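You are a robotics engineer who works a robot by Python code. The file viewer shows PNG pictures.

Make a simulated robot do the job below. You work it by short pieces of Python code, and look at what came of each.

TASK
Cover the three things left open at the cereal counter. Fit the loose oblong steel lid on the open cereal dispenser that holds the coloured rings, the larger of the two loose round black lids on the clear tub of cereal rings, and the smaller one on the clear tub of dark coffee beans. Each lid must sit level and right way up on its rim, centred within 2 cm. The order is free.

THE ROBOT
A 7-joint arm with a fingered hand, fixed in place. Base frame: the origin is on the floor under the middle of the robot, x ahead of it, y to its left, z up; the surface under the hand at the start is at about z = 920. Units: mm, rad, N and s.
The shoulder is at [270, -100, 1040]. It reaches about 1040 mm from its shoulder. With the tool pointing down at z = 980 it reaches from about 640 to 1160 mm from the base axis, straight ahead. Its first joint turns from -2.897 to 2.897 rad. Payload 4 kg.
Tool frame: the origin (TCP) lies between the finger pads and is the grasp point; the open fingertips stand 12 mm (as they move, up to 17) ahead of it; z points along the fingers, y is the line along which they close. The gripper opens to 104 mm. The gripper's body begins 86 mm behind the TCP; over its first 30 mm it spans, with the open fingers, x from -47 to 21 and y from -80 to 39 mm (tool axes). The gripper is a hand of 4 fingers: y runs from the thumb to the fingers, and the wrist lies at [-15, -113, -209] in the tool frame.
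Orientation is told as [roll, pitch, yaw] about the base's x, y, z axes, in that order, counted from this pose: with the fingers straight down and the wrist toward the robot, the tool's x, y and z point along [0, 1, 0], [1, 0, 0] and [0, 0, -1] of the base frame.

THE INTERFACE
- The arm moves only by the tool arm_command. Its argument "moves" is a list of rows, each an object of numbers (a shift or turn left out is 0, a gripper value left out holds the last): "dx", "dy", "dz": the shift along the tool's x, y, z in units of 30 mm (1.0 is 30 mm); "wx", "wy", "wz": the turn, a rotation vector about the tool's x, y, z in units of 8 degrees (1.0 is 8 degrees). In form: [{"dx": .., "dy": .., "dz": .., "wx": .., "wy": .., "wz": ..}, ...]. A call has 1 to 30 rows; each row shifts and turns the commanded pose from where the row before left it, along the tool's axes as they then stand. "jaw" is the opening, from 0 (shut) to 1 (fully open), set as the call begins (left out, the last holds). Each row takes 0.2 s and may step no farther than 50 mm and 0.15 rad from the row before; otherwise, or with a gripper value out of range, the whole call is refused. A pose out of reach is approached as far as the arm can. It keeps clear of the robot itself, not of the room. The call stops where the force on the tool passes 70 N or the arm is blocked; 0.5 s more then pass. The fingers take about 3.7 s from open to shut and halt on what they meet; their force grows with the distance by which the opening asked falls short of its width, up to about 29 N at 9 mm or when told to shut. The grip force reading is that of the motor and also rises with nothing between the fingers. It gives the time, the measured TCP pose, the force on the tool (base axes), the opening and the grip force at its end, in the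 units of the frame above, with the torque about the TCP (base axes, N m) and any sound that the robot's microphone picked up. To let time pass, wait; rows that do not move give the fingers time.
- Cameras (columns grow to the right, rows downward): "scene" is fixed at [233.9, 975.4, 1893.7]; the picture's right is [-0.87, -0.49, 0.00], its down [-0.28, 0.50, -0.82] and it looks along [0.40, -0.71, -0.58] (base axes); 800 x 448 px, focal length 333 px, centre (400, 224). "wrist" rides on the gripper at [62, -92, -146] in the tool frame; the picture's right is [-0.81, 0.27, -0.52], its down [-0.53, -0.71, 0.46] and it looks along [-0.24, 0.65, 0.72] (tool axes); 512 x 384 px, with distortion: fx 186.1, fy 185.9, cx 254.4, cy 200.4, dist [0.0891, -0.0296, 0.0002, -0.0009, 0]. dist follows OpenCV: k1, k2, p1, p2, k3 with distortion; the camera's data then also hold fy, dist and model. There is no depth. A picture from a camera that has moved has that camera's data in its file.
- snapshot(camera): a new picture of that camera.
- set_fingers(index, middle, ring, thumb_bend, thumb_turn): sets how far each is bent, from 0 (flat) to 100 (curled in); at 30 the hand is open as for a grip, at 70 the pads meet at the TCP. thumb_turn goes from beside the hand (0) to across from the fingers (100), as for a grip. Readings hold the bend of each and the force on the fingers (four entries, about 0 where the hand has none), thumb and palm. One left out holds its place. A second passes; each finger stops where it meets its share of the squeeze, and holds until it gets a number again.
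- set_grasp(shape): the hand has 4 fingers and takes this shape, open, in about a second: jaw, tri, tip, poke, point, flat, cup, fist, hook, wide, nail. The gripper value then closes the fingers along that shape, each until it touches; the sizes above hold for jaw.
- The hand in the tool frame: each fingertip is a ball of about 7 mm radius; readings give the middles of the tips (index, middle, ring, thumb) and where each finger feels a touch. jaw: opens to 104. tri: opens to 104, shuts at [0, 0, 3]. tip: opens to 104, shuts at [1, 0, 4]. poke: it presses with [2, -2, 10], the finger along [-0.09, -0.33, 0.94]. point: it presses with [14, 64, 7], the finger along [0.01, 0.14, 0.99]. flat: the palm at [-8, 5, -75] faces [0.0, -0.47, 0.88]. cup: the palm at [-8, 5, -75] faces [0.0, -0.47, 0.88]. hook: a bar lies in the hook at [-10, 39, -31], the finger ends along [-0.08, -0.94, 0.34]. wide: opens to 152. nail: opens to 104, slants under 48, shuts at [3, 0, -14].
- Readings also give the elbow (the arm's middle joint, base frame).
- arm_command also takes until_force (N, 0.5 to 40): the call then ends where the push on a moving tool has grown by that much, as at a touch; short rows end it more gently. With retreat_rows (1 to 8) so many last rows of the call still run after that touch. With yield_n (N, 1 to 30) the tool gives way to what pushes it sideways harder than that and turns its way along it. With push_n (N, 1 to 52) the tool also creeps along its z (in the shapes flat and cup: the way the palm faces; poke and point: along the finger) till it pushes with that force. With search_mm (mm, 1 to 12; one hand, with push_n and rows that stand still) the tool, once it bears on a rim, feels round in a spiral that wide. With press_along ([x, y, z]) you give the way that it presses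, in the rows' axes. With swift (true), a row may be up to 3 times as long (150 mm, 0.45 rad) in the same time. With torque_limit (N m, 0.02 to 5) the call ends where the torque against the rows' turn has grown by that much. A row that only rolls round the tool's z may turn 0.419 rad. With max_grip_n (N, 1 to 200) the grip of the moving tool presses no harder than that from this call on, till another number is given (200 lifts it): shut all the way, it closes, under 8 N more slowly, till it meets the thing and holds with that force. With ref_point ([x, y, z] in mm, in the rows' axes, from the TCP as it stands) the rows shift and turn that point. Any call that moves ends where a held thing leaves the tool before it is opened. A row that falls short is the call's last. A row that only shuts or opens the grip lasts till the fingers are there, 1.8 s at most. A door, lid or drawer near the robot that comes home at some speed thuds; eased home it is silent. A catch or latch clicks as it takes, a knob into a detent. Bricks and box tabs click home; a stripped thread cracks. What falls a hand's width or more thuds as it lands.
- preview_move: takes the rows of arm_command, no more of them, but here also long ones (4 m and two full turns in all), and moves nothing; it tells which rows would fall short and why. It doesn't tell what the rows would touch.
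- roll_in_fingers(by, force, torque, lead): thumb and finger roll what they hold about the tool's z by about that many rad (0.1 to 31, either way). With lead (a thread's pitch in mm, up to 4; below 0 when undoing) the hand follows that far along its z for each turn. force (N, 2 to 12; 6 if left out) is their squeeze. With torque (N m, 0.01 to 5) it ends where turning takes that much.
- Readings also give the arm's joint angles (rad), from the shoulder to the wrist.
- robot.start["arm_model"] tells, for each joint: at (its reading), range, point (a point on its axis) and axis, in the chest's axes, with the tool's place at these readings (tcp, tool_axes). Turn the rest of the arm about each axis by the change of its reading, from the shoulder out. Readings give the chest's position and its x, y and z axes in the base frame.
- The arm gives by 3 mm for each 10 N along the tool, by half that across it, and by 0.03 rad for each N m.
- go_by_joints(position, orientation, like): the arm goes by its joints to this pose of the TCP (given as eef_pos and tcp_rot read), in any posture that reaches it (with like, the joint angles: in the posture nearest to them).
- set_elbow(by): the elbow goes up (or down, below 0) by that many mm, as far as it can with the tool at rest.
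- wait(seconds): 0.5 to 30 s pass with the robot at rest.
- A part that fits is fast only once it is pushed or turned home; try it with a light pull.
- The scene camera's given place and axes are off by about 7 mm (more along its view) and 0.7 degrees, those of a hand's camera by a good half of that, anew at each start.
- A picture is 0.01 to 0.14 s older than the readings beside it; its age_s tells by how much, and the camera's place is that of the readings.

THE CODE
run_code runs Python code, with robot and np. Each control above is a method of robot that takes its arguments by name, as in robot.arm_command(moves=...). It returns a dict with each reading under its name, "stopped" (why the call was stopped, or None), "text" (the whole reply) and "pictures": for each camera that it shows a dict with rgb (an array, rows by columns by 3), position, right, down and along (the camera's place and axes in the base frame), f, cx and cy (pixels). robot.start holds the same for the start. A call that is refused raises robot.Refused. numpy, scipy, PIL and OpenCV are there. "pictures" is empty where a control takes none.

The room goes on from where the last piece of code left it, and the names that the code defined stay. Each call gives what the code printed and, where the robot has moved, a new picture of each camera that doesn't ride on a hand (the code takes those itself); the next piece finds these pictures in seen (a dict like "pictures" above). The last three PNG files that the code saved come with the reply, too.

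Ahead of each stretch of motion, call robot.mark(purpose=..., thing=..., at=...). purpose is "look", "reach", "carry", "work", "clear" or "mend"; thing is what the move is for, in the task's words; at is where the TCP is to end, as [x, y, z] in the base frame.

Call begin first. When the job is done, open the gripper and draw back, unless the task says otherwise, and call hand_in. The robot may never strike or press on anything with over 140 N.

Request:
begin()

```text
The code runs in /workdir/runs/start0.
t: 0.0
eef_pos: [698.5, -51.7, 1274.7]
tcp_rot: [-0.001, 0.002, 0.001]
contact_force: [1.6, 0.3, 0.3]
wrist_torque: [0.01, 0.03, 0.01]
finger_gap: 103.8
finger_force: 0.0
shape: jaw
bend: [30.0, 30.0, 30.0, 30.0, 97.0]
finger forces: [0.1, 0.0, 0.1, 0.0, 0.0, 0.1]
fingertips: [[6.5, 57.7, 2.3], [-10.8, 59.3, 3.7], [-27.5, 58.8, -0.6], [0.6, -59.1, 1.8]]
joint angles: [-0.014, -0.243, 0.075, 1.854, -0.049, 0.888, 0.11]
elbow: [210.2, -97.9, 1459.4]
chest position: [272.0, -0.1, 1038.3]
chest axes: [[1.0, 0.0, -0.0014], [0.0, 1.0, 0.0007], [0.0014, -0.0007, 1.0]]
at 0 s; pictures: scene
```

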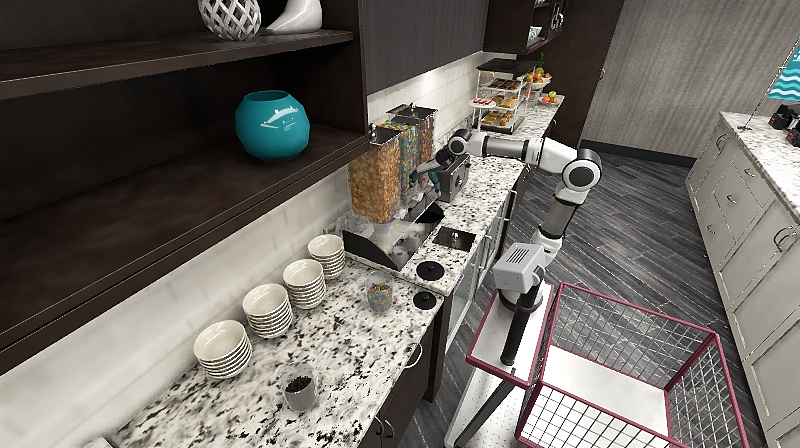

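```python
from PIL import Image
import cv2, json
print(robot.start.keys())
print(robot.start['arm_model'])
s=robot.snapshot(camera='scene'); w=robot.snapshot(camera='wrist')
print(s.keys())
S0=s['pictures']['scene']; W0=w['pictures']['wrist']
for p in (S0,W0): print({k:v for k,v in p.items() if k!='rgb'})
def save(p,name,box=None,z=1):
    im=Image.fromarray(np.asarray(p['rgb']).astype(np.uint8))
    if box: im=im.crop(box)
    im=im.resize((int(im.width*z),int(im.height*z)),Image.LANCZOS); im.save(name)
save(S0,'a.png',(330,80,530,330),5)
save(S0,'b.png',(250,220,490,430),5)
save(W0,'c.png',None,2)
```

```text
dict_keys(['stopped', 'text', 't', 'eef_pos', 'tcp_rot', 'contact_force', 'wrist_torque', 'finger_gap', 'finger_force', 'shape', 'bend', 'finger forces', 'fingertips', 'joint angles', 'elbow', 'chest position', 'chest axes', 'pictures', 'arm_model'])
{'at': [-0.01361, -0.24278, 0.07487, 1.85267, -0.04852, 0.88767, 0.11048], 'range': [[-2.86234, 2.86234], [-1.46608, 2.05949], [-2.56563, 2.56563], [0.03491, 2.56563], [-2.86234, 2.86234], [-2.00713, 2.00713], [-3.00197, 3.00197]], 'point': [[-1.3, -99.4, -142.9], [-1.5, -99.3, 1.1], [-32.2, -99.6, 124.6], [-65.2, -96.8, 422.2], [56.0, -85.6, 457.6], [310.6, -63.8, 447.8], [352.8, -63.8, 391.9]], 'axis': [[0.0014, -0.0007, -1.0], [-0.0137, 0.9999, -0.0007], [-0.2417, -0.0026, 0.9703], [-0.0863, 0.9961, -0.0188], [0.9956, 0.0855, -0.0385], [-0.088, 0.9939, -0.0672], [0.6032, -0.0005, -0.7976]], 'slides': [False, False, False, False, False, False, False], 'tcp': [424.4, -48.9, 238.7], 'tool_axes': [[0.0, 1.0, -0.0007], [1.0, 0.0, 0.0018], [0.0018, -0.0007, -1.0]]}
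dict_keys(['stopped', 'text', 'taken', 'pictures'])
{'position': array([ 233.9,  975.4, 1893.7]), 'right': array([-0.8727, -0.4882,  0.    ]), 'down': array([-0.2816,  0.5033, -0.8169]), 'along': array([ 0.3989, -0.7129, -0.5767]), 'f': 332.6, 'cx': 400.0, 'cy': 224.0, 'age_s': 0.032}
{'position': array([ 606.8,   10.3, 1421.3]), 'right': array([ 0.2766, -0.8097,  0.5176]), 'down': array([-0.7132, -0.534 , -0.4541]), 'along': array([ 0.6441, -0.2435, -0.7251]), 'f': 186.1, 'cx': 254.4, 'cy': 200.4, 'fy': 185.9, 'dist': array([ 0.0891, -0.0296,  0.0002, -0.0009,  0.    ]), 'model': 'radial', 'age_s': 0.041}
at 0 s; pictures: a.png, b.png, c.png
```

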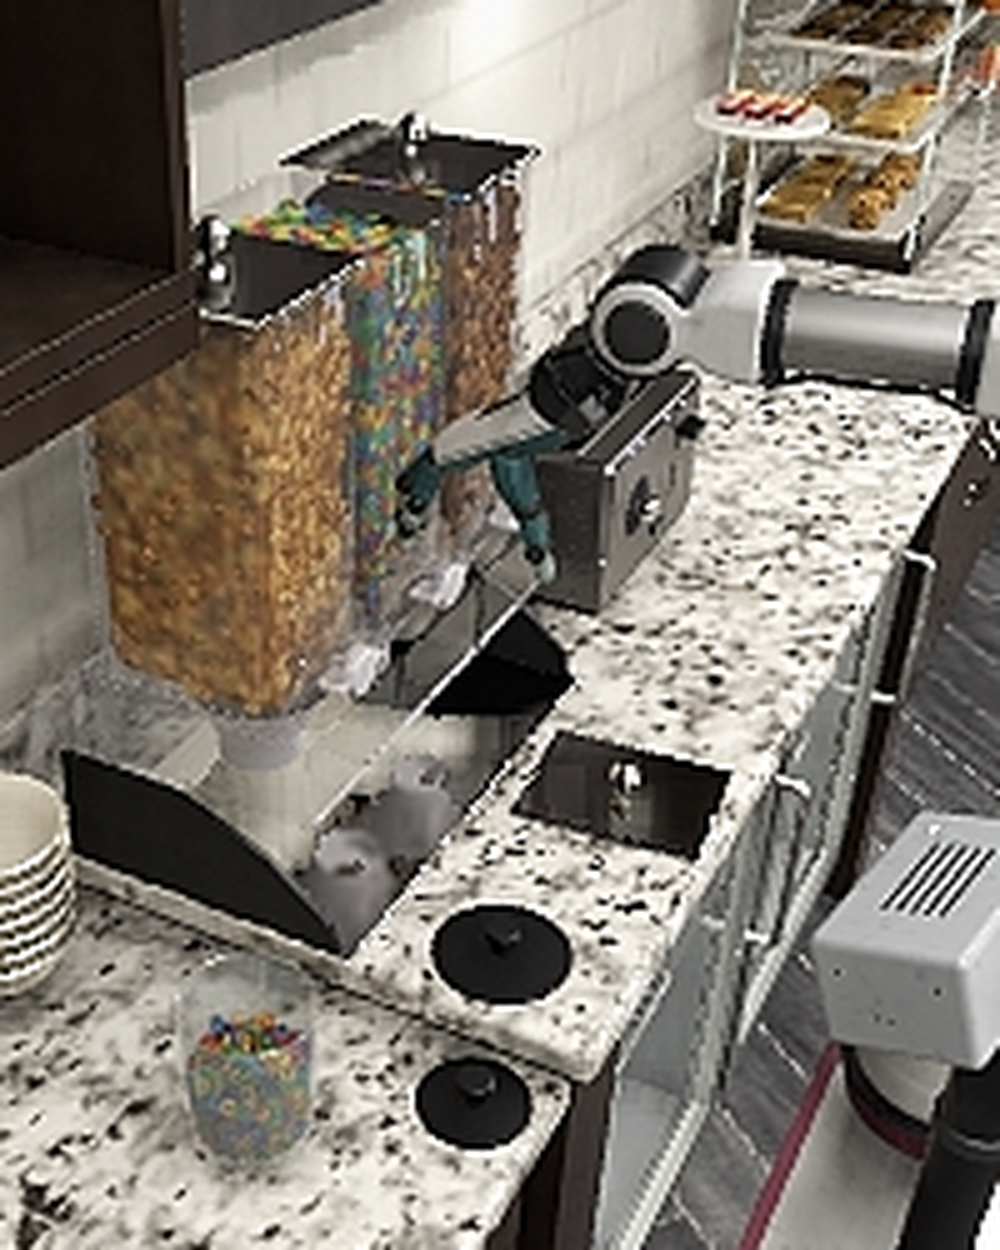

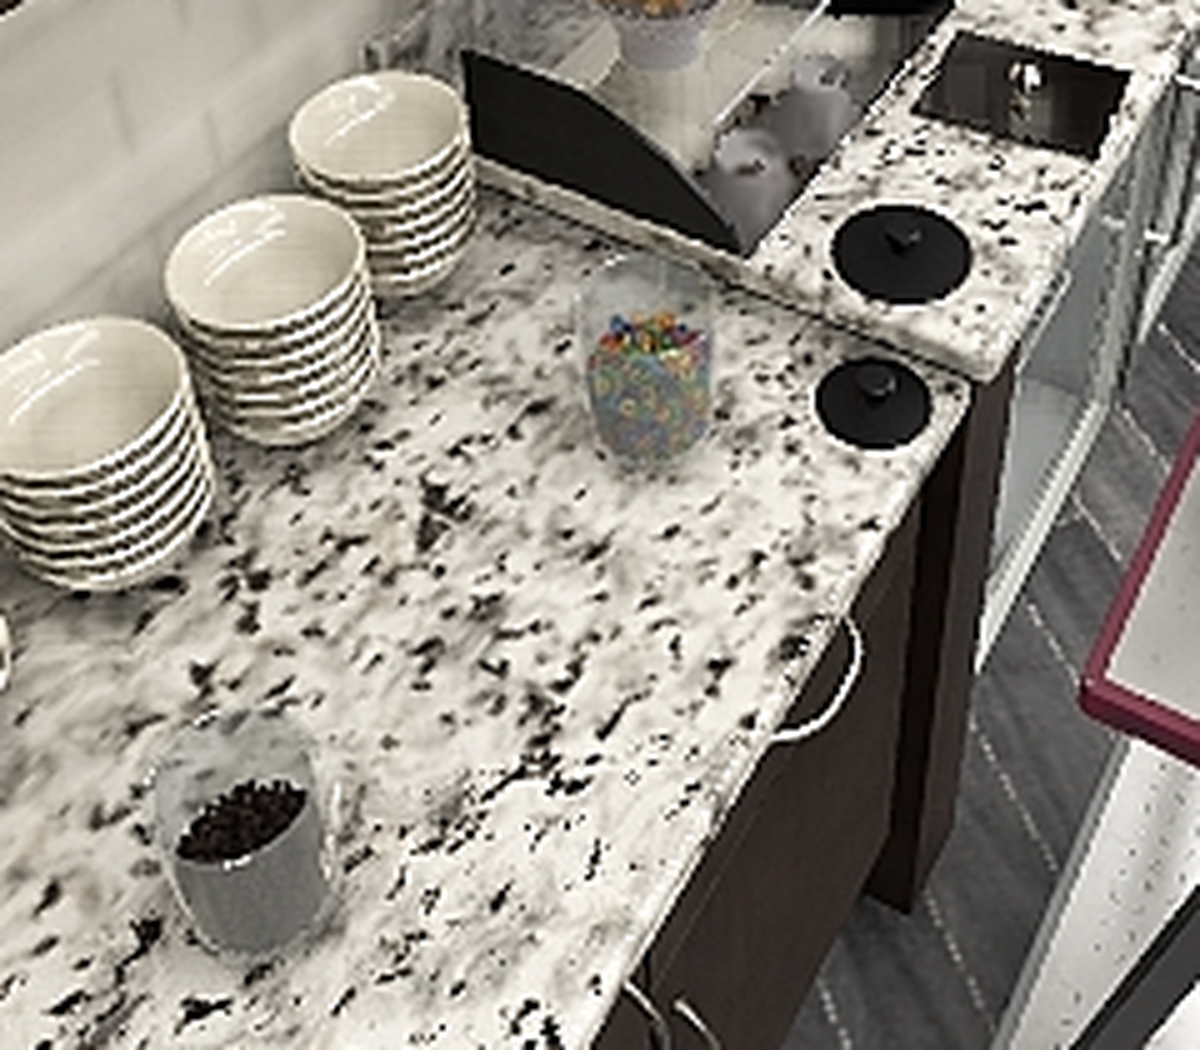

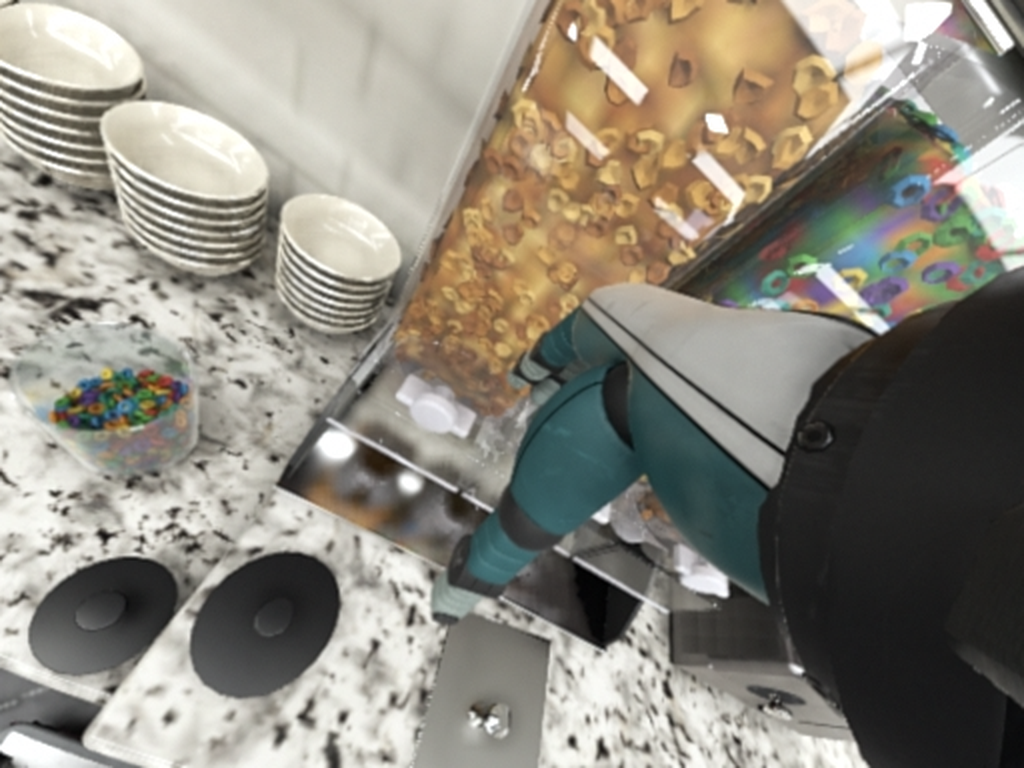

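```python
from scipy.spatial.transform import Rotation as Rot
from scipy.optimize import least_squares
from PIL import ImageDraw
np.set_printoptions(precision=3,suppress=True,linewidth=150)
def Kd(p):
    K=np.array([[p['f'],0,p['cx']],[0,p.get('fy',p['f']),p['cy']],[0,0,1.]]); d=np.array(p.get('dist',np.zeros(5)),float)
    return K,d
def CR(p): return np.array([p['right'],p['down'],p['along']],float)
def ray(p,uv):
    K,d=Kd(p)
    n=cv2.undistortPointsIter(np.array([[uv]],float),K,d,None,None,(3,100,1e-9))[0,0]
    v=CR(p).T@np.array([n[0],n[1],1]); return np.array(p['position'],float),v/np.linalg.norm(v)
def onz(p,uv,z):
    o,v=ray(p,uv); return o+v*(z-o[2])/v[2]
def proj(p,X):
    X=np.atleast_2d(np.array(X,float)); K,d=Kd(p)
    c=(X-p['position'])@CR(p).T
    return cv2.projectPoints(c,np.zeros(3),np.zeros(3),K,d)[0][:,0,:]
def tri(*obs):
    A=np.zeros((3,3));b=np.zeros(3);rs=[ray(p,uv) for p,uv in obs]
    for o,v in rs:
        M=np.eye(3)-np.outer(v,v);A+=M;b+=M@o
    X=np.linalg.solve(A,b)
    return X,[round(float(np.linalg.norm(np.cross(X-o,v))),1) for o,v in rs]
def zoom(p,name,box,z,curves=(),pts=(),step=10,gamma=1.0):
    a=np.asarray(p['rgb']).astype(float)/255
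    im=Image.fromarray((a**gamma*255).astype(np.uint8)).crop(box)
    im=im.resize((int(im.width*z),int(im.height*z)),Image.BICUBIC)
    d=ImageDraw.Draw(im)
    T=lambda uv:((uv[0]+.5-box[0])*z,(uv[1]+.5-box[1])*z)
    for u in range(-(-box[0]//step)*step,box[2],step):
        x=T((u,0))[0]; d.line([(x,0),(x,8)],fill=(255,0,0)); d.text((x+2,8),str(u),fill=(255,0,0))
    for v in range(-(-box[1]//step)*step,box[3],step):
        y=T((0,v))[1]; d.line([(0,y),(8,y)],fill=(255,0,0)); d.text((10,y-5),str(v),fill=(255,0,0))
    for c in curves:
        d.line([T(q) for q in proj(p,c)],fill=(255,0,0),width=1)
    for c in pts:
        for q in proj(p,c):
            x,y=T(q); d.ellipse([x-2,y-2,x+2,y+2],fill=(0,255,0))
    im.save(name)
def circ(c,r,n=73):
    t=np.linspace(0,2*np.pi,n); return np.c_[c[0]+r*np.cos(t),c[1]+r*np.sin(t),np.full(n,c[2])]
zoom(S0,'a.png',(400,215,490,320),10,gamma=.6)
zoom(W0,'b.png',(0,260,290,384),5,gamma=.8)
zoom(S0,'c.png',(355,90,445,160),13,gamma=.8)
print('steel knob',tri((S0,(454.6,234.5)),(W0,(247,360))))
print('big knob',tri((S0,(430.5,265.5)),(W0,(136.5,308))))
print('small knob',tri((S0,(425,295)),(W0,(50,305))))
```

```text
steel knob (array([ 630.422, -279.77 ,  921.757]), [2.0, 2.0])
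big knob (array([637.154,  -8.838, 932.111]), [1.3, 1.3])
small knob (array([599.959, 118.614, 891.104]), [1.4, 1.4])
at 0 s; pictures: a.png, b.png, c.png
```

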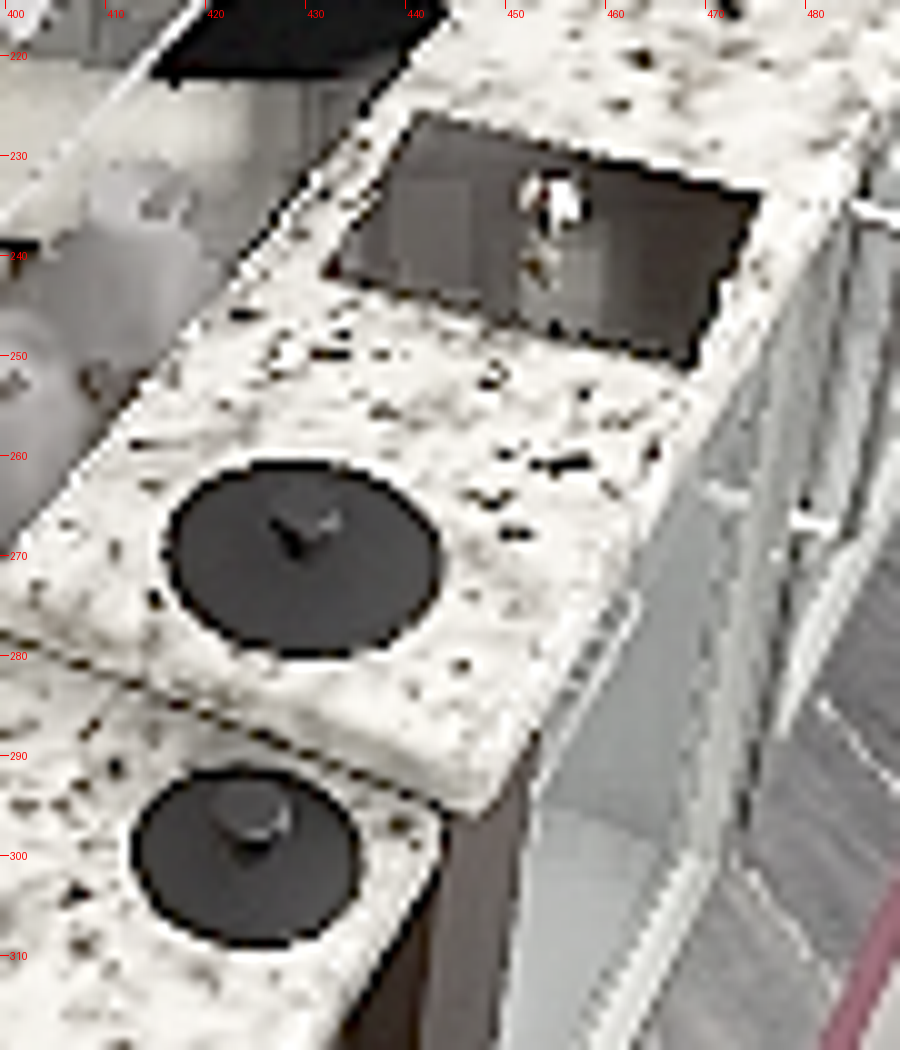

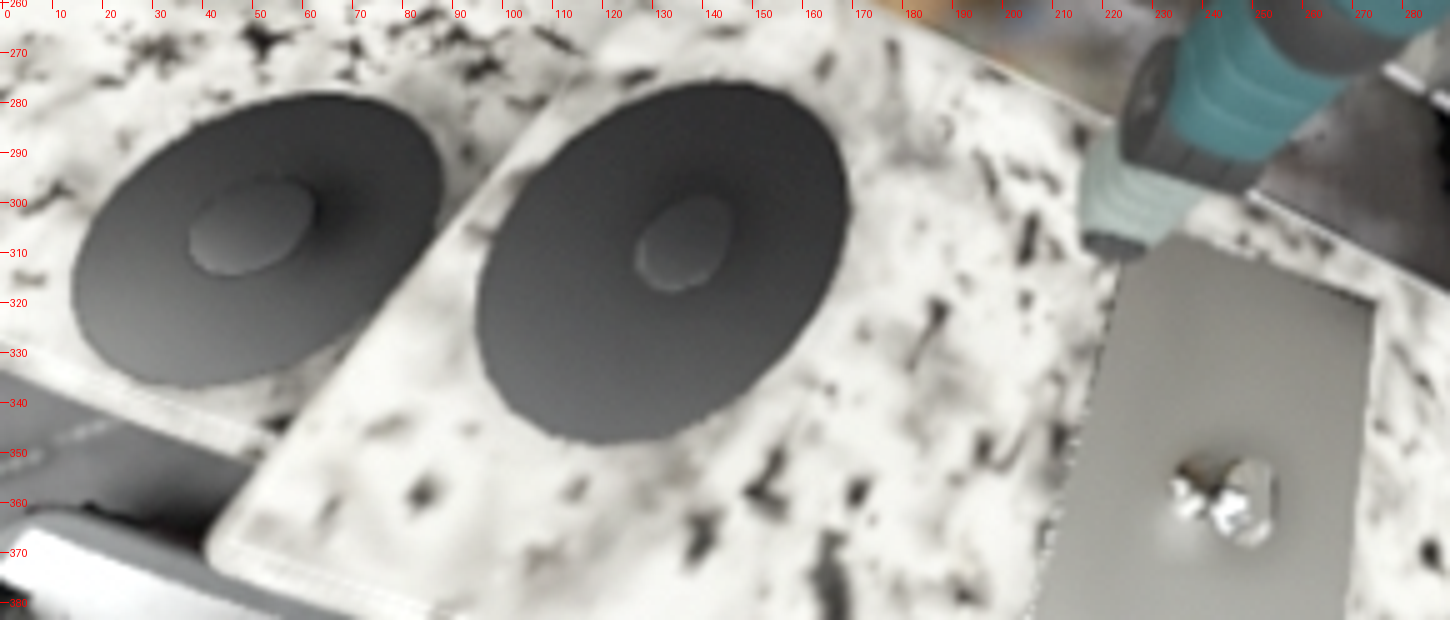

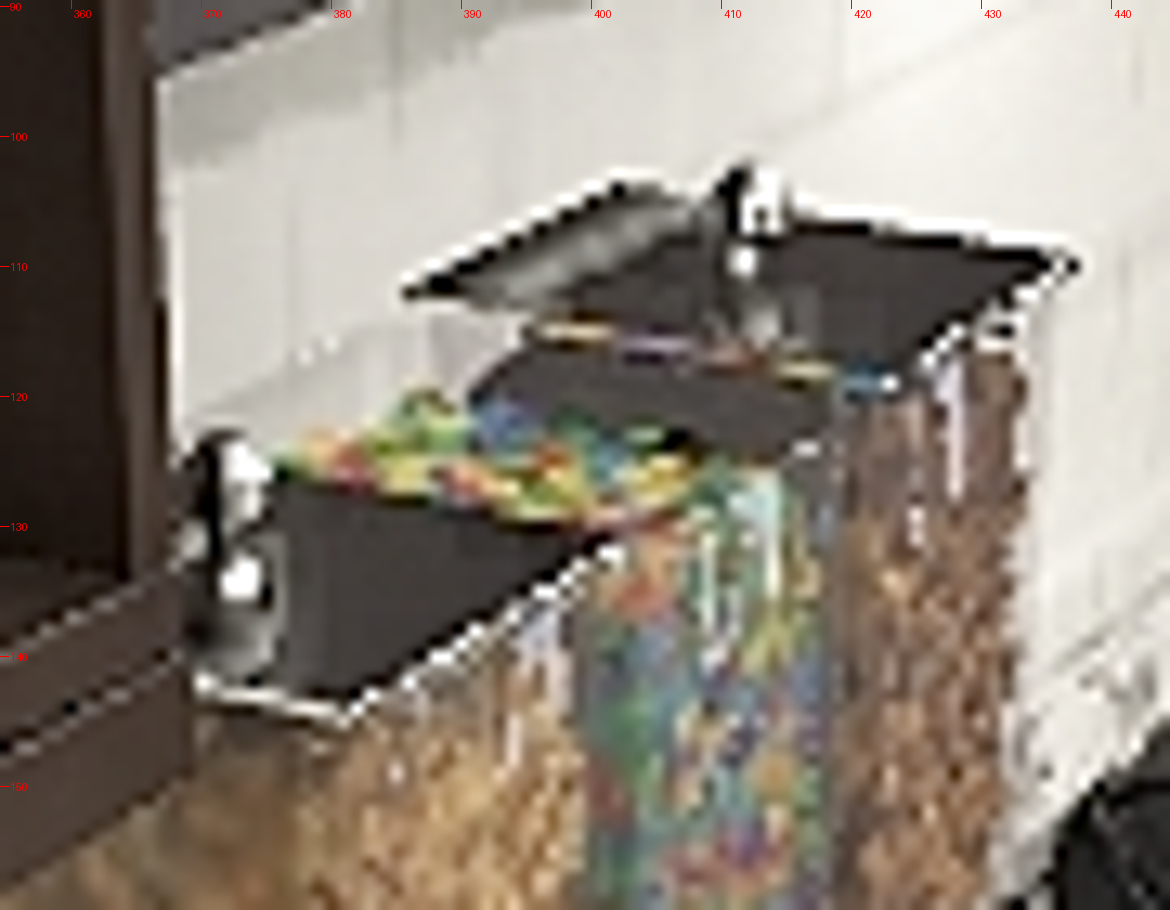

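```python
print('steel corners')
for a,b in [((431.5,241.8),(227,304)),((441.3,225.5),(275,320))]: print(tri((S0,a),(W0,b)))
print('counter corner',tri((S0,(446.5,294)),(W0,(42,368))))
print('tray corner',tri((S0,(399,270.5)),(W0,(138,243))), tri((S0,(445,216)),(W0,(301,324))))
for z in (900,920):
    C=np.array([onz(S0,uv,z) for uv in [(431.5,241.8),(441.3,225.5),(476,233.7),(469,251.5)]])
    print(z,C,np.linalg.norm(C-np.roll(C,1,0),axis=1))
    print([onz(W0,uv,z) for uv in [(225,310),(205.5,382),(236,306),(275,320),(268.5,382)]])
for z in (1400,1450,1480,1510):
    C=np.array([onz(S0,uv,z) for uv in [(385.5,112),(403,103.5),(437.5,109.7),(423,119),(403,131),(381,144.5)]])
    print(z,C.round(),np.linalg.norm(C-np.roll(C,1,0),axis=1).round())
zoom(W0,'a.png',(250,0,512,200),5)
zoom(W0,'b.png',(0,140,160,260),8)
zoom(S0,'c.png',(330,0,530,200),6,gamma=.6)
```

```text
steel corners
(array([ 715.65 , -197.657,  899.887]), [0.7, 0.7])
(array([ 735.148, -361.478,  887.718]), [0.1, 0.1])
counter corner (array([525.825,  65.788, 885.859]), [1.2, 1.2])
tray corner (array([747.778,  67.061, 914.774]), [0.7, 0.7]) (array([ 760.472, -469.093,  876.029]), [1.3, 1.3])
900 [[ 716.284 -197.338  900.   ]
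 [ 729.161 -345.092  900.   ]
 [ 550.404 -364.554  900.   ]
 [ 534.01  -216.23   900.   ]] [183.25  148.314 179.814 149.227]
[array([ 701.188, -198.01 ,  900.   ]), array([ 572.767, -209.299,  900.   ]), array([ 719.829, -224.055,  900.   ]), array([ 732.06, -352.98,  900.  ]), array([ 608.653, -364.507,  900.   ])]
920 [[ 706.575 -173.734  920.   ]
 [ 719.193 -318.515  920.   ]
 [ 544.033 -337.586  920.   ]
 [ 527.97  -192.247  920.   ]] [179.562 145.329 176.195 146.224]
[array([ 697.567, -190.018,  920.   ]), array([ 574.073, -200.874,  920.   ]), array([ 715.493, -215.064,  920.   ]), array([ 727.254, -339.042,  920.   ]), array([ 608.582, -350.127,  920.   ])]
1400 [[1104. -434. 1400.]
 [1101. -607. 1400.]
 [ 897. -594. 1400.]
 [ 896. -427. 1400.]
 [ 900. -241. 1400.]
 [ 902.  -67. 1400.]] [419. 173. 205. 167. 186. 174.]
1450 [[1016. -291. 1450.]
 [1013. -446. 1450.]
 [ 829. -435. 1450.]
 [ 829. -285. 1450.]
 [ 832. -118. 1450.]
 [ 834.   39. 1450.]] [377. 155. 184. 150. 167. 156.]
1480 [[ 963. -206. 1480.]
 [ 960. -350. 1480.]
 [ 789. -340. 1480.]
 [ 789. -200. 1480.]
 [ 792.  -44. 1480.]
 [ 794.  102. 1480.]] [351. 145. 172. 140. 156. 146.]
1510 [[ 910. -120. 1510.]
 [ 908. -254. 1510.]
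 [ 749. -244. 1510.]
 [ 748. -114. 1510.]
 [ 751.   30. 1510.]
 [ 753.  165. 1510.]] [326. 134. 159. 130. 145. 135.]
at 0 s; pictures: a.png, b.png, c.png
```

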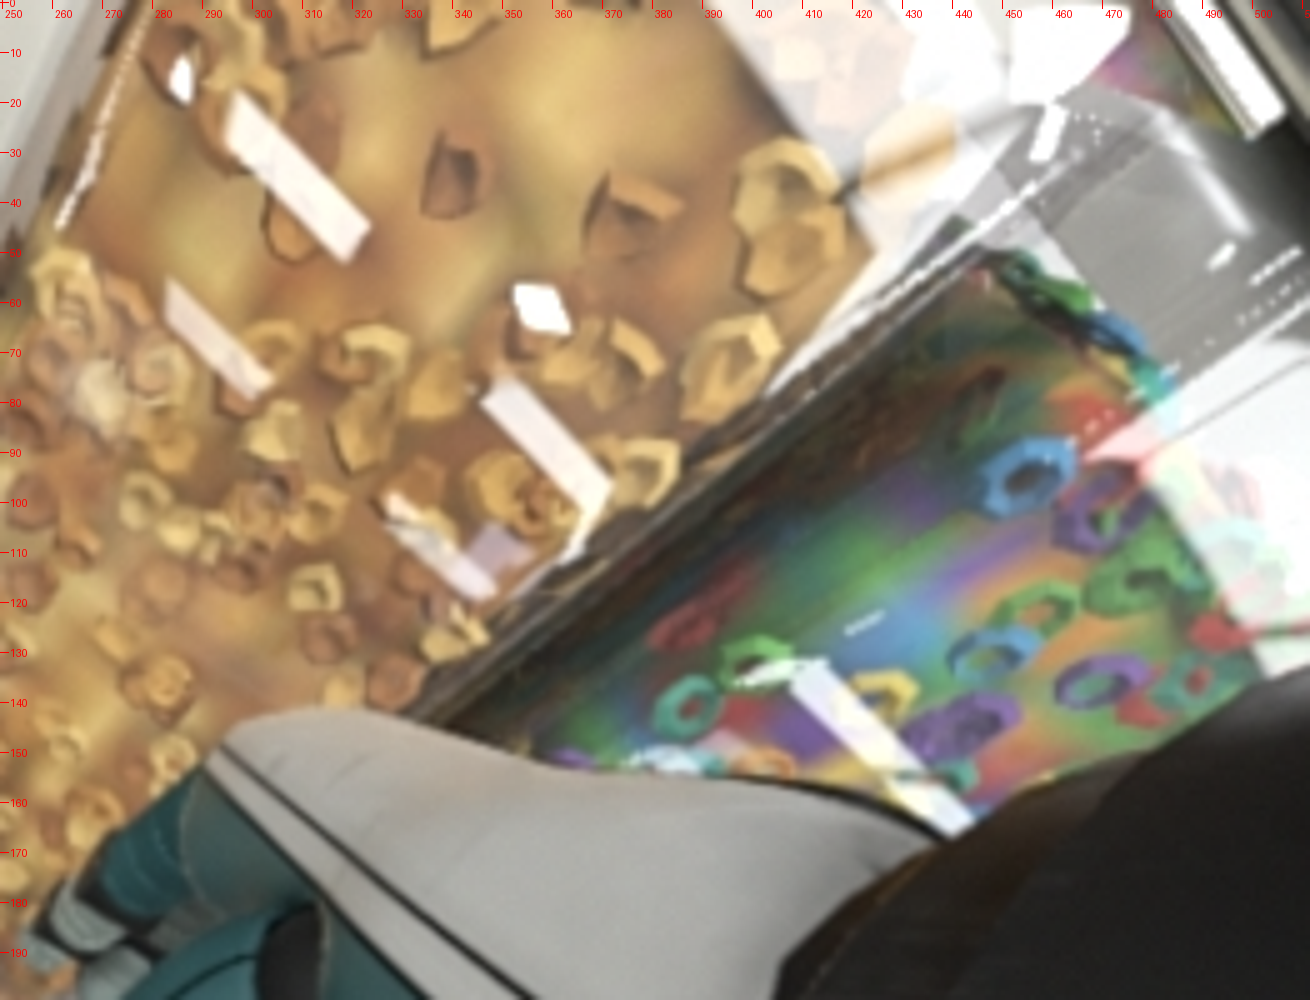

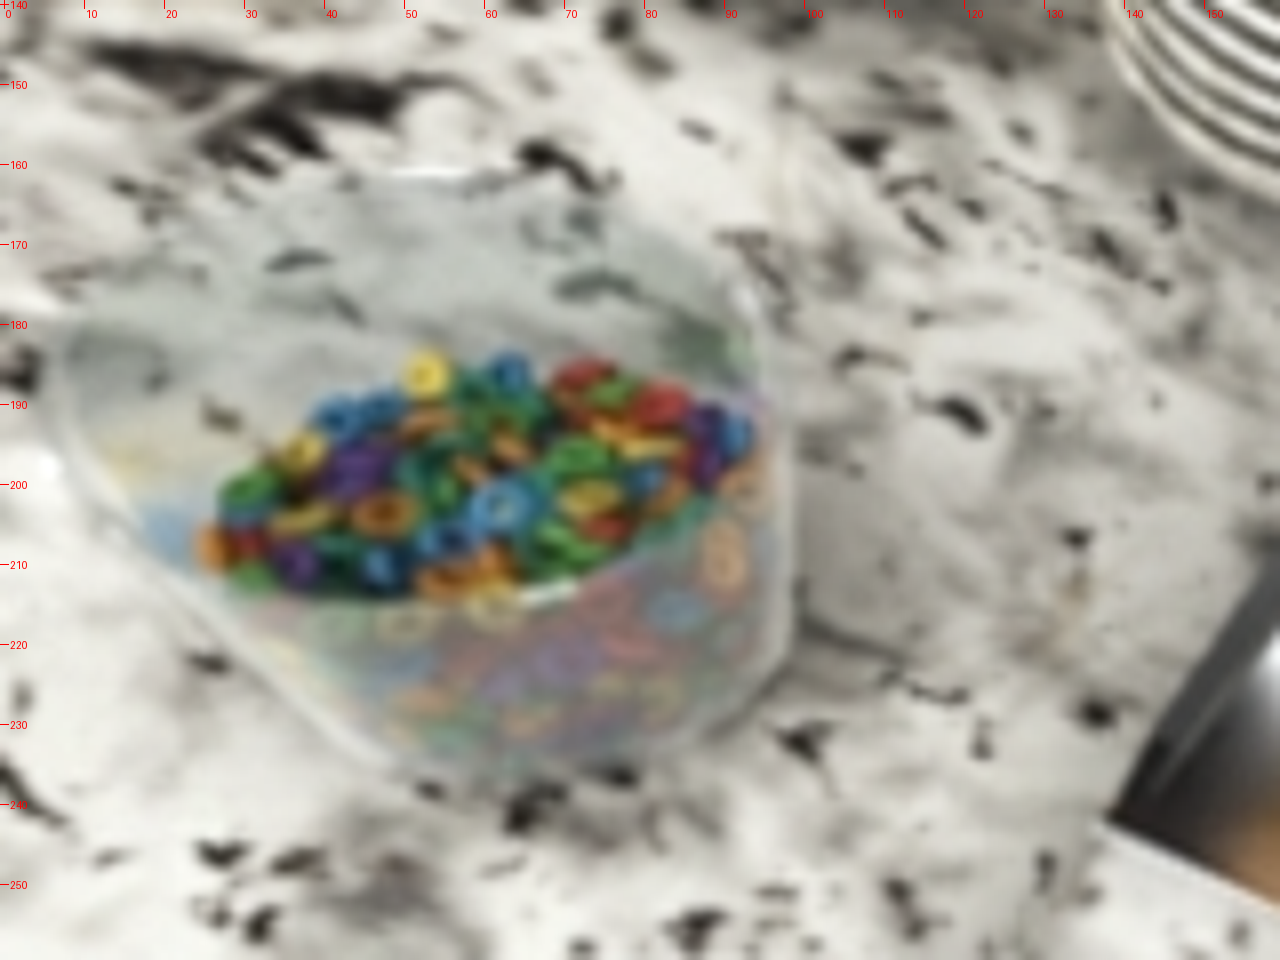

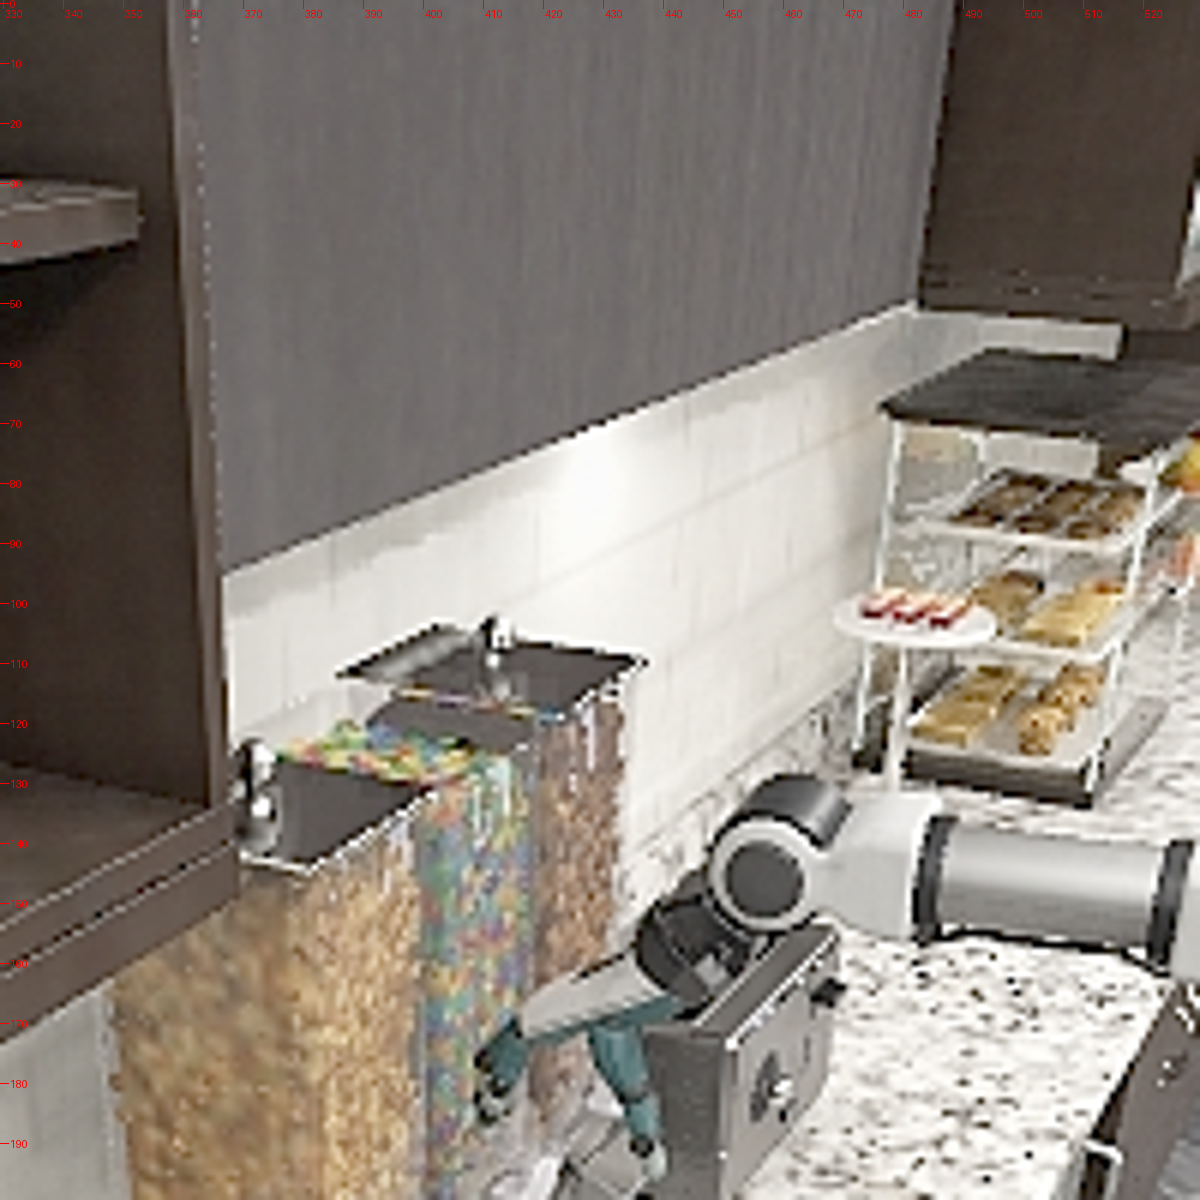

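```python
R0=np.array([[0,1,0],[1,0,0],[0,0,-1.]]).T
def RR(rpy): return Rot.from_euler('xyz',rpy).as_matrix()@R0
def Ry(deg): return RR([0,0,np.radians(deg)])
last=dict(robot.start)
def pose(r=None):
    r=r or last; return np.array(r['eef_pos'],float),RR(r['tcp_rot'])
def rows_from(poses,p,R):
    rows=[]
    for q,Q in poses:
        d=R.T@(q-p)/30; w=Rot.from_matrix(R.T@Q).as_rotvec()/np.radians(8)
        rows.append(dict(dx=float(d[0]),dy=float(d[1]),dz=float(d[2]),wx=float(w[0]),wy=float(w[1]),wz=float(w[2])))
        p,R=q,Q
    return rows
def prev(poses):
    p,R=pose(); r=robot.preview_move(moves=rows_from([(np.array(a,float),b) for a,b in poses],p,R)); return r['text']
for nm,P in [('big',[635,-5,940]),('small',[600,118,895]),('steel',[625,-270,935])]:
    for y in (-90,-60,-45,-30,0,30,60):
        print(nm,y,prev([(P,Ry(y))]))
for z in (980,1000,1020):
    print(z,'ring tub',onz(S0,(379,281),z),onz(W0,(53,188),z),'coffee',onz(S0,(297,376),z))
zoom(S0,'a.png',(350,255,410,325),14)
zoom(S0,'b.png',(265,350,335,420),14)
p,R=pose()
zoom(W0,'c.png',(190,140,330,330),6,pts=[p+np.array(last['fingertips'])@R.T])
```

```text
big -90 every row is in reach
fingertips at the last pose, as now bent (base frame): [[640.0, -61.0, 939.0], [623.0, -62.0, 938.0], [606.0, -62.0, 942.0], [634.0, 56.0, 940.0]]
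big -60 every row is in reach
fingertips at the last pose, as now bent (base frame): [[668.0, -50.0, 939.0], [654.0, -59.0, 938.0], [639.0, -68.0, 942.0], [604.0, 48.0, 940.0]]
big -45 every row is in reach
fingertips at the last pose, as now bent (base frame): [[679.0, -40.0, 939.0], [668.0, -52.0, 938.0], [656.0, -64.0, 942.0], [592.0, 39.0, 940.0]]
big -30 every row is in reach
fingertips at the last pose, as now bent (base frame): [[687.0, -27.0, 939.0], [679.0, -42.0, 938.0], [671.0, -57.0, 942.0], [583.0, 27.0, 940.0]]
big 0 would fall short: row 1 (row 1: joint 4 at its end (1 is at the shoulder); short by 42.0 mm and 0.0 rad; no clear posture reaches the last pose from here; it does with the tool turned by [0.0, 0.262, 0.0] rad about the base axes)
fingertips at the last pose, as now bent (base frame): [[692.0, 3.0, 939.0], [693.0, -14.0, 938.0], [693.0, -31.0, 942.0], [575.0, -3.0, 940.0]]
big 30 would fall short: row 1 (row 1: joint 4 at its end (1 is at the shoulder); short by 25.0 mm and 0.035 rad; no clear posture reaches the last pose from here; it does with the tool turned by [-0.122, 0.227, 0.0] rad about the base axes)
fingertips at the last pose, as now bent (base frame): [[681.0, 31.0, 939.0], [691.0, 17.0, 938.0], [699.0, 2.0, 942.0], [583.0, -32.0, 940.0]]
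big 60 every row is in reach
fingertips at the last pose, as now bent (base frame): [[658.0, 50.0, 939.0], [673.0, 43.0, 938.0], [688.0, 34.0, 942.0], [604.0, -54.0, 940.0]]
small -90 every row is in reach
fingertips at the last pose, as now bent (base frame): [[605.0, 62.0, 894.0], [588.0, 61.0, 893.0], [571.0, 61.0, 897.0], [599.0, 179.0, 895.0]]
small -60 every row is in reach
fingertips at the last pose, as now bent (base frame): [[633.0, 73.0, 894.0], [619.0, 64.0, 893.0], [604.0, 55.0, 897.0], [570.0, 172.0, 895.0]]
small -45 every row is in reach
fingertips at the last pose, as now bent (base frame): [[644.0, 84.0, 894.0], [633.0, 71.0, 893.0], [621.0, 59.0, 897.0], [557.0, 162.0, 895.0]]
small -30 every row is in reach
fingertips at the last pose, as now bent (base frame): [[652.0, 97.0, 894.0], [645.0, 81.0, 893.0], [636.0, 67.0, 897.0], [548.0, 150.0, 895.0]]
small 0 would fall short: row 1 (row 1: joint 4 at its end (1 is at the shoulder); short by 24.0 mm and 0.0 rad; no clear posture reaches the last pose from here; it does with the tool turned by [0.0, 0.262, 0.0] rad about the base axes)
fingertips at the last pose, as now bent (base frame): [[657.0, 126.0, 894.0], [658.0, 109.0, 893.0], [658.0, 92.0, 897.0], [540.0, 120.0, 895.0]]
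small 30 would fall short: row 1 (row 1: joint 4 at its end (1 is at the shoulder); short by 78.0 mm and 0.087 rad; no clear posture reaches the last pose from here; it does with the tool turned by [-0.122, 0.227, 0.0] rad about the base axes)
fingertips at the last pose, as now bent (base frame): [[646.0, 155.0, 894.0], [656.0, 140.0, 893.0], [664.0, 126.0, 897.0], [548.0, 91.0, 895.0]]
small 60 every row is in reach
fingertips at the last pose, as now bent (base frame): [[623.0, 174.0, 894.0], [638.0, 166.0, 893.0], [653.0, 157.0, 897.0], [570.0, 69.0, 895.0]]
steel -90 every row is in reach
fingertips at the last pose, as now bent (base frame): [[630.0, -326.0, 934.0], [613.0, -327.0, 933.0], [596.0, -327.0, 937.0], [624.0, -209.0, 935.0]]
steel -60 every row is in reach
fingertips at the last pose, as now bent (base frame): [[658.0, -315.0, 934.0], [644.0, -324.0, 933.0], [629.0, -333.0, 937.0], [594.0, -217.0, 935.0]]
steel -45 would fall short: row 1 (row 1: joint 4 at its end (1 is at the shoulder); short by 32.0 mm and 0.052 rad; no clear posture reaches the last pose from here; it does with the tool turned by [0.192, 0.192, 0.0] rad about the base axes)
fingertips at the last pose, as now bent (base frame): [[669.0, -305.0, 934.0], [658.0, -317.0, 933.0], [646.0, -329.0, 937.0], [582.0, -226.0, 935.0]]
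steel -30 would fall short: row 1 (row 1: joint 4 at its end (1 is at the shoulder); short by 36.0 mm and 0.052 rad; no clear posture reaches the last pose from here; it does with the tool turned by [0.14, 0.227, 0.0] rad about the base axes)
fingertips at the last pose, as now bent (base frame): [[677.0, -292.0, 934.0], [669.0, -307.0, 933.0], [661.0, -322.0, 937.0], [573.0, -238.0, 935.0]]
steel 0 every row is in reach
fingertips at the last pose, as now bent (base frame): [[682.0, -262.0, 934.0], [683.0, -279.0, 933.0], [683.0, -296.0, 937.0], [565.0, -268.0, 935.0]]
steel 30 every row is in reach
fingertips at the last pose, as now bent (base frame): [[671.0, -234.0, 934.0], [680.0, -248.0, 933.0], [689.0, -263.0, 937.0], [573.0, -297.0, 935.0]]
steel 60 every row is in reach
fingertips at the last pose, as now bent (base frame): [[648.0, -215.0, 934.0], [663.0, -222.0, 933.0], [677.0, -231.0, 937.0], [594.0, -319.0, 935.0]]
980 ring tub [751.17  215.802 980.   ] [753.812 231.867 980.   ] coffee [753.699 656.381 980.   ]
1000 ring tub [ 739.847  232.429 1000.   ] [ 747.149  221.826 1000.   ] coffee [ 742.322  663.364 1000.   ]
1020 ring tub [ 728.525  249.056 1020.   ] [ 740.486  211.784 1020.   ] coffee [ 730.944  670.347 1020.   ]
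at 0 s; pictures: scene, a.png, b.png, c.png
```

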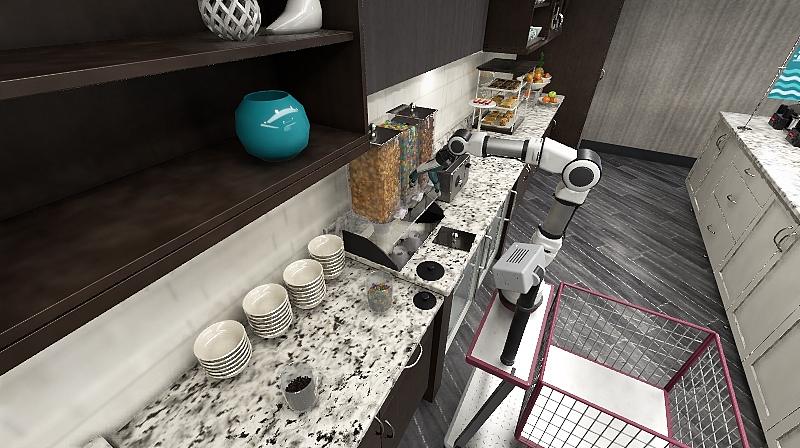

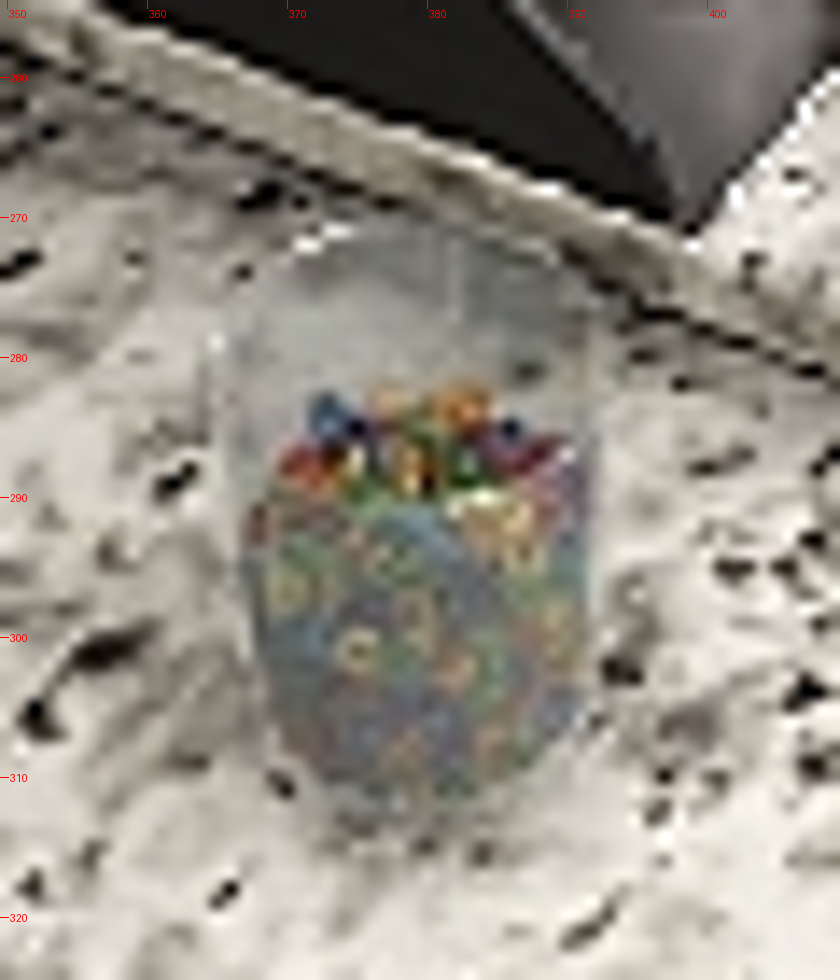

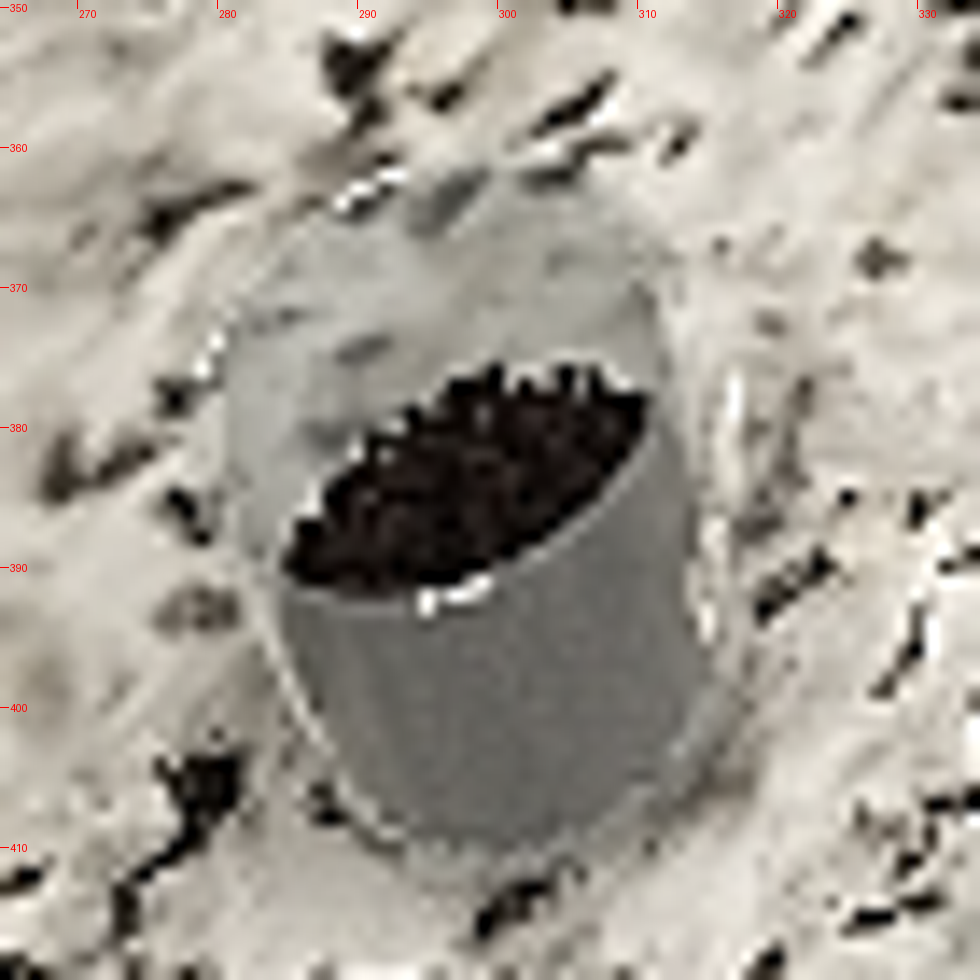

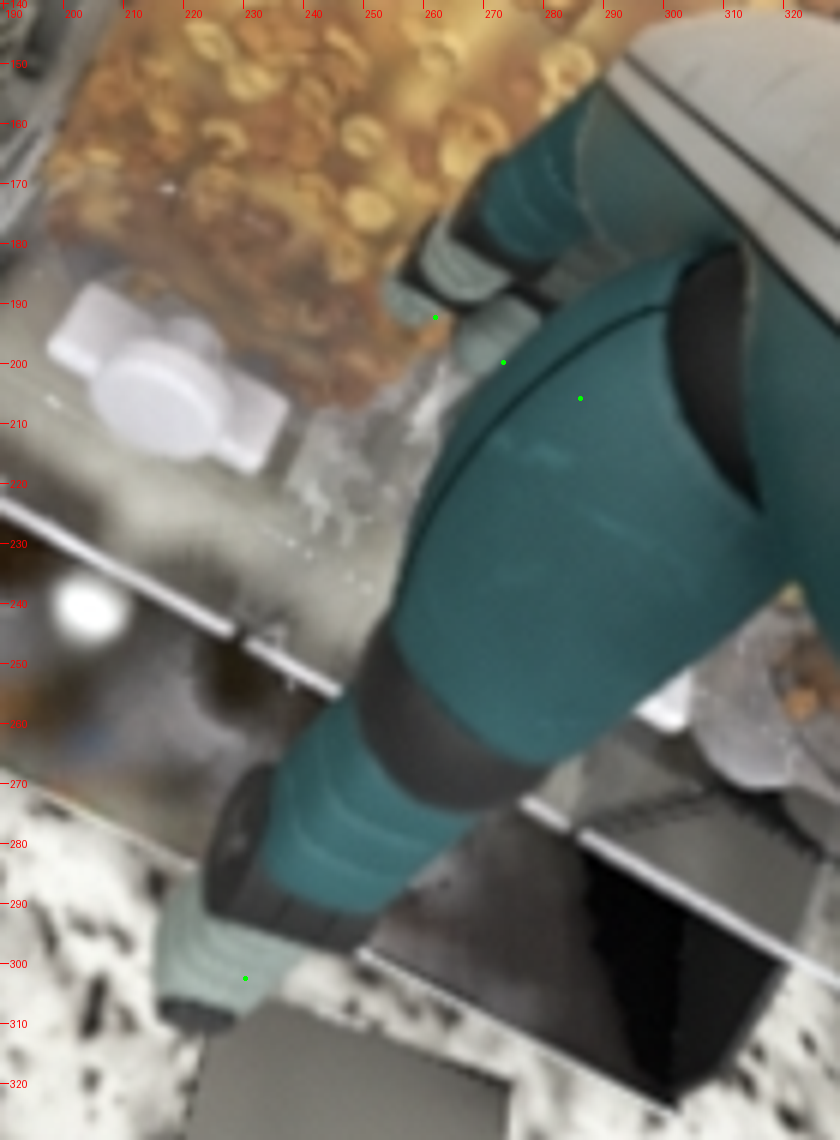

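```python
AM=robot.start['arm_model']; CP=np.array(robot.start['chest position']); CA=np.array(robot.start['chest axes']).T
q0=np.array(AM['at']); PT=np.array(AM['point']); AX=np.array(AM['axis']); AX/=np.linalg.norm(AX,axis=1)[:,None]; RG=np.array(AM['range'])
def fk(q):
    R=np.eye(3);t=np.zeros(3);P=[]
    for i in range(7):
        P.append(CP+CA@(R@PT[i]+t))
        Ri=Rot.from_rotvec(AX[i]*(q[i]-q0[i])).as_matrix()
        t=t+R@(PT[i]-Ri@PT[i]);R=R@Ri
    return CP+CA@(R@np.array(AM['tcp'])+t),CA@R@np.array(AM['tool_axes']).T,np.array(P)
for a in (0.035,.1,.2,.3,.4,.5,.7,2.4,2.5,2.566):
    q=q0.copy();q[3]=a;_,_,P=fk(q);print(a,np.linalg.norm(P[5]-P[1]).round(1))
SH=fk(q0)[2][1];print(SH)
def ori(yaw,th,ph):
    # th: fingers lean forward (thumb side lower); ph: lean about the closing line (+: index side lower)
    return Ry(yaw)@Rot.from_rotvec([-np.radians(th),0,0]).as_matrix()@Rot.from_rotvec([0,-np.radians(ph),0]).as_matrix()
print(ori(0,20,0),ori(0,0,20))
wv=np.array([-15,-113,-209.])
pick=np.array([630,-277,930.]);place=np.array([912,-182,1480.])
for th in (0,10,15,20,25,30,35):
  for ph in (-45,-30,-15,0,15,30,45):
    best=max(((min(np.linalg.norm(pick+ori(y+5.5,th,ph)@wv-SH)-310,800-np.linalg.norm(place+[0,0,20]+ori(y,th,ph)@wv-SH)),y) for y in range(-120,121,2)))
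    print((th,ph),(round(best[0]),best[1]),end='  ')
  print()
```

```text
0.035 801.3
0.1 803.0
0.2 804.0
0.3 803.0
0.4 800.0
0.5 795.1
0.7 779.2
2.4 367.4
2.5 331.5
2.566 307.5
[ 270.502  -99.401 1039.333]
[[ 0.     0.94   0.342]
 [ 1.     0.     0.   ]
 [ 0.     0.342 -0.94 ]] [[ 0.     1.     0.   ]
 [ 0.94   0.    -0.342]
 [-0.342  0.    -0.94 ]]
(0, -45) (26, -30)  (0, -30) (-4, -36)  (0, -15) (-36, -38)  (0, 0) (-56, -14)  (0, 15) (-50, 12)  (0, 30) (-20, 34)  (0, 45) (9, 68)  
(10, -45) (40, -20)  (10, -30) (13, -18)  (10, -15) (-6, -16)  (10, 0) (-18, -6)  (10, 15) (-14, 18)  (10, 30) (2, 48)  (10, 45) (25, 70)  
(15, -45) (47, -16)  (15, -30) (23, -12)  (15, -15) (6, -6)  (15, 0) (-3, 6)  (15, 15) (0, 26)  (15, 30) (14, 50)  (15, 45) (35, 70)  
(20, -45) (54, -12)  (20, -30) (35, -8)  (20, -15) (18, 0)  (20, 0) (9, 14)  (20, 15) (12, 32)  (20, 30) (24, 52)  (20, 45) (42, 70)  
(25, -45) (64, -10)  (25, -30) (43, -4)  (25, -15) (29, 6)  (25, 0) (21, 20)  (25, 15) (24, 36)  (25, 30) (34, 54)  (25, 45) (51, 72)  
(30, -45) (71, -8)  (30, -30) (54, 0)  (30, -15) (41, 10)  (30, 0) (33, 24)  (30, 15) (35, 40)  (30, 30) (46, 56)  (30, 45) (62, 72)  
(35, -45) (78, -6)  (35, -30) (62, 4)  (35, -15) (51, 14)  (35, 0) (44, 26)  (35, 15) (47, 42)  (35, 30) (56, 58)  (35, 45) (69, 72)
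at 0 s; pictures: none, as the robot has not moved
```

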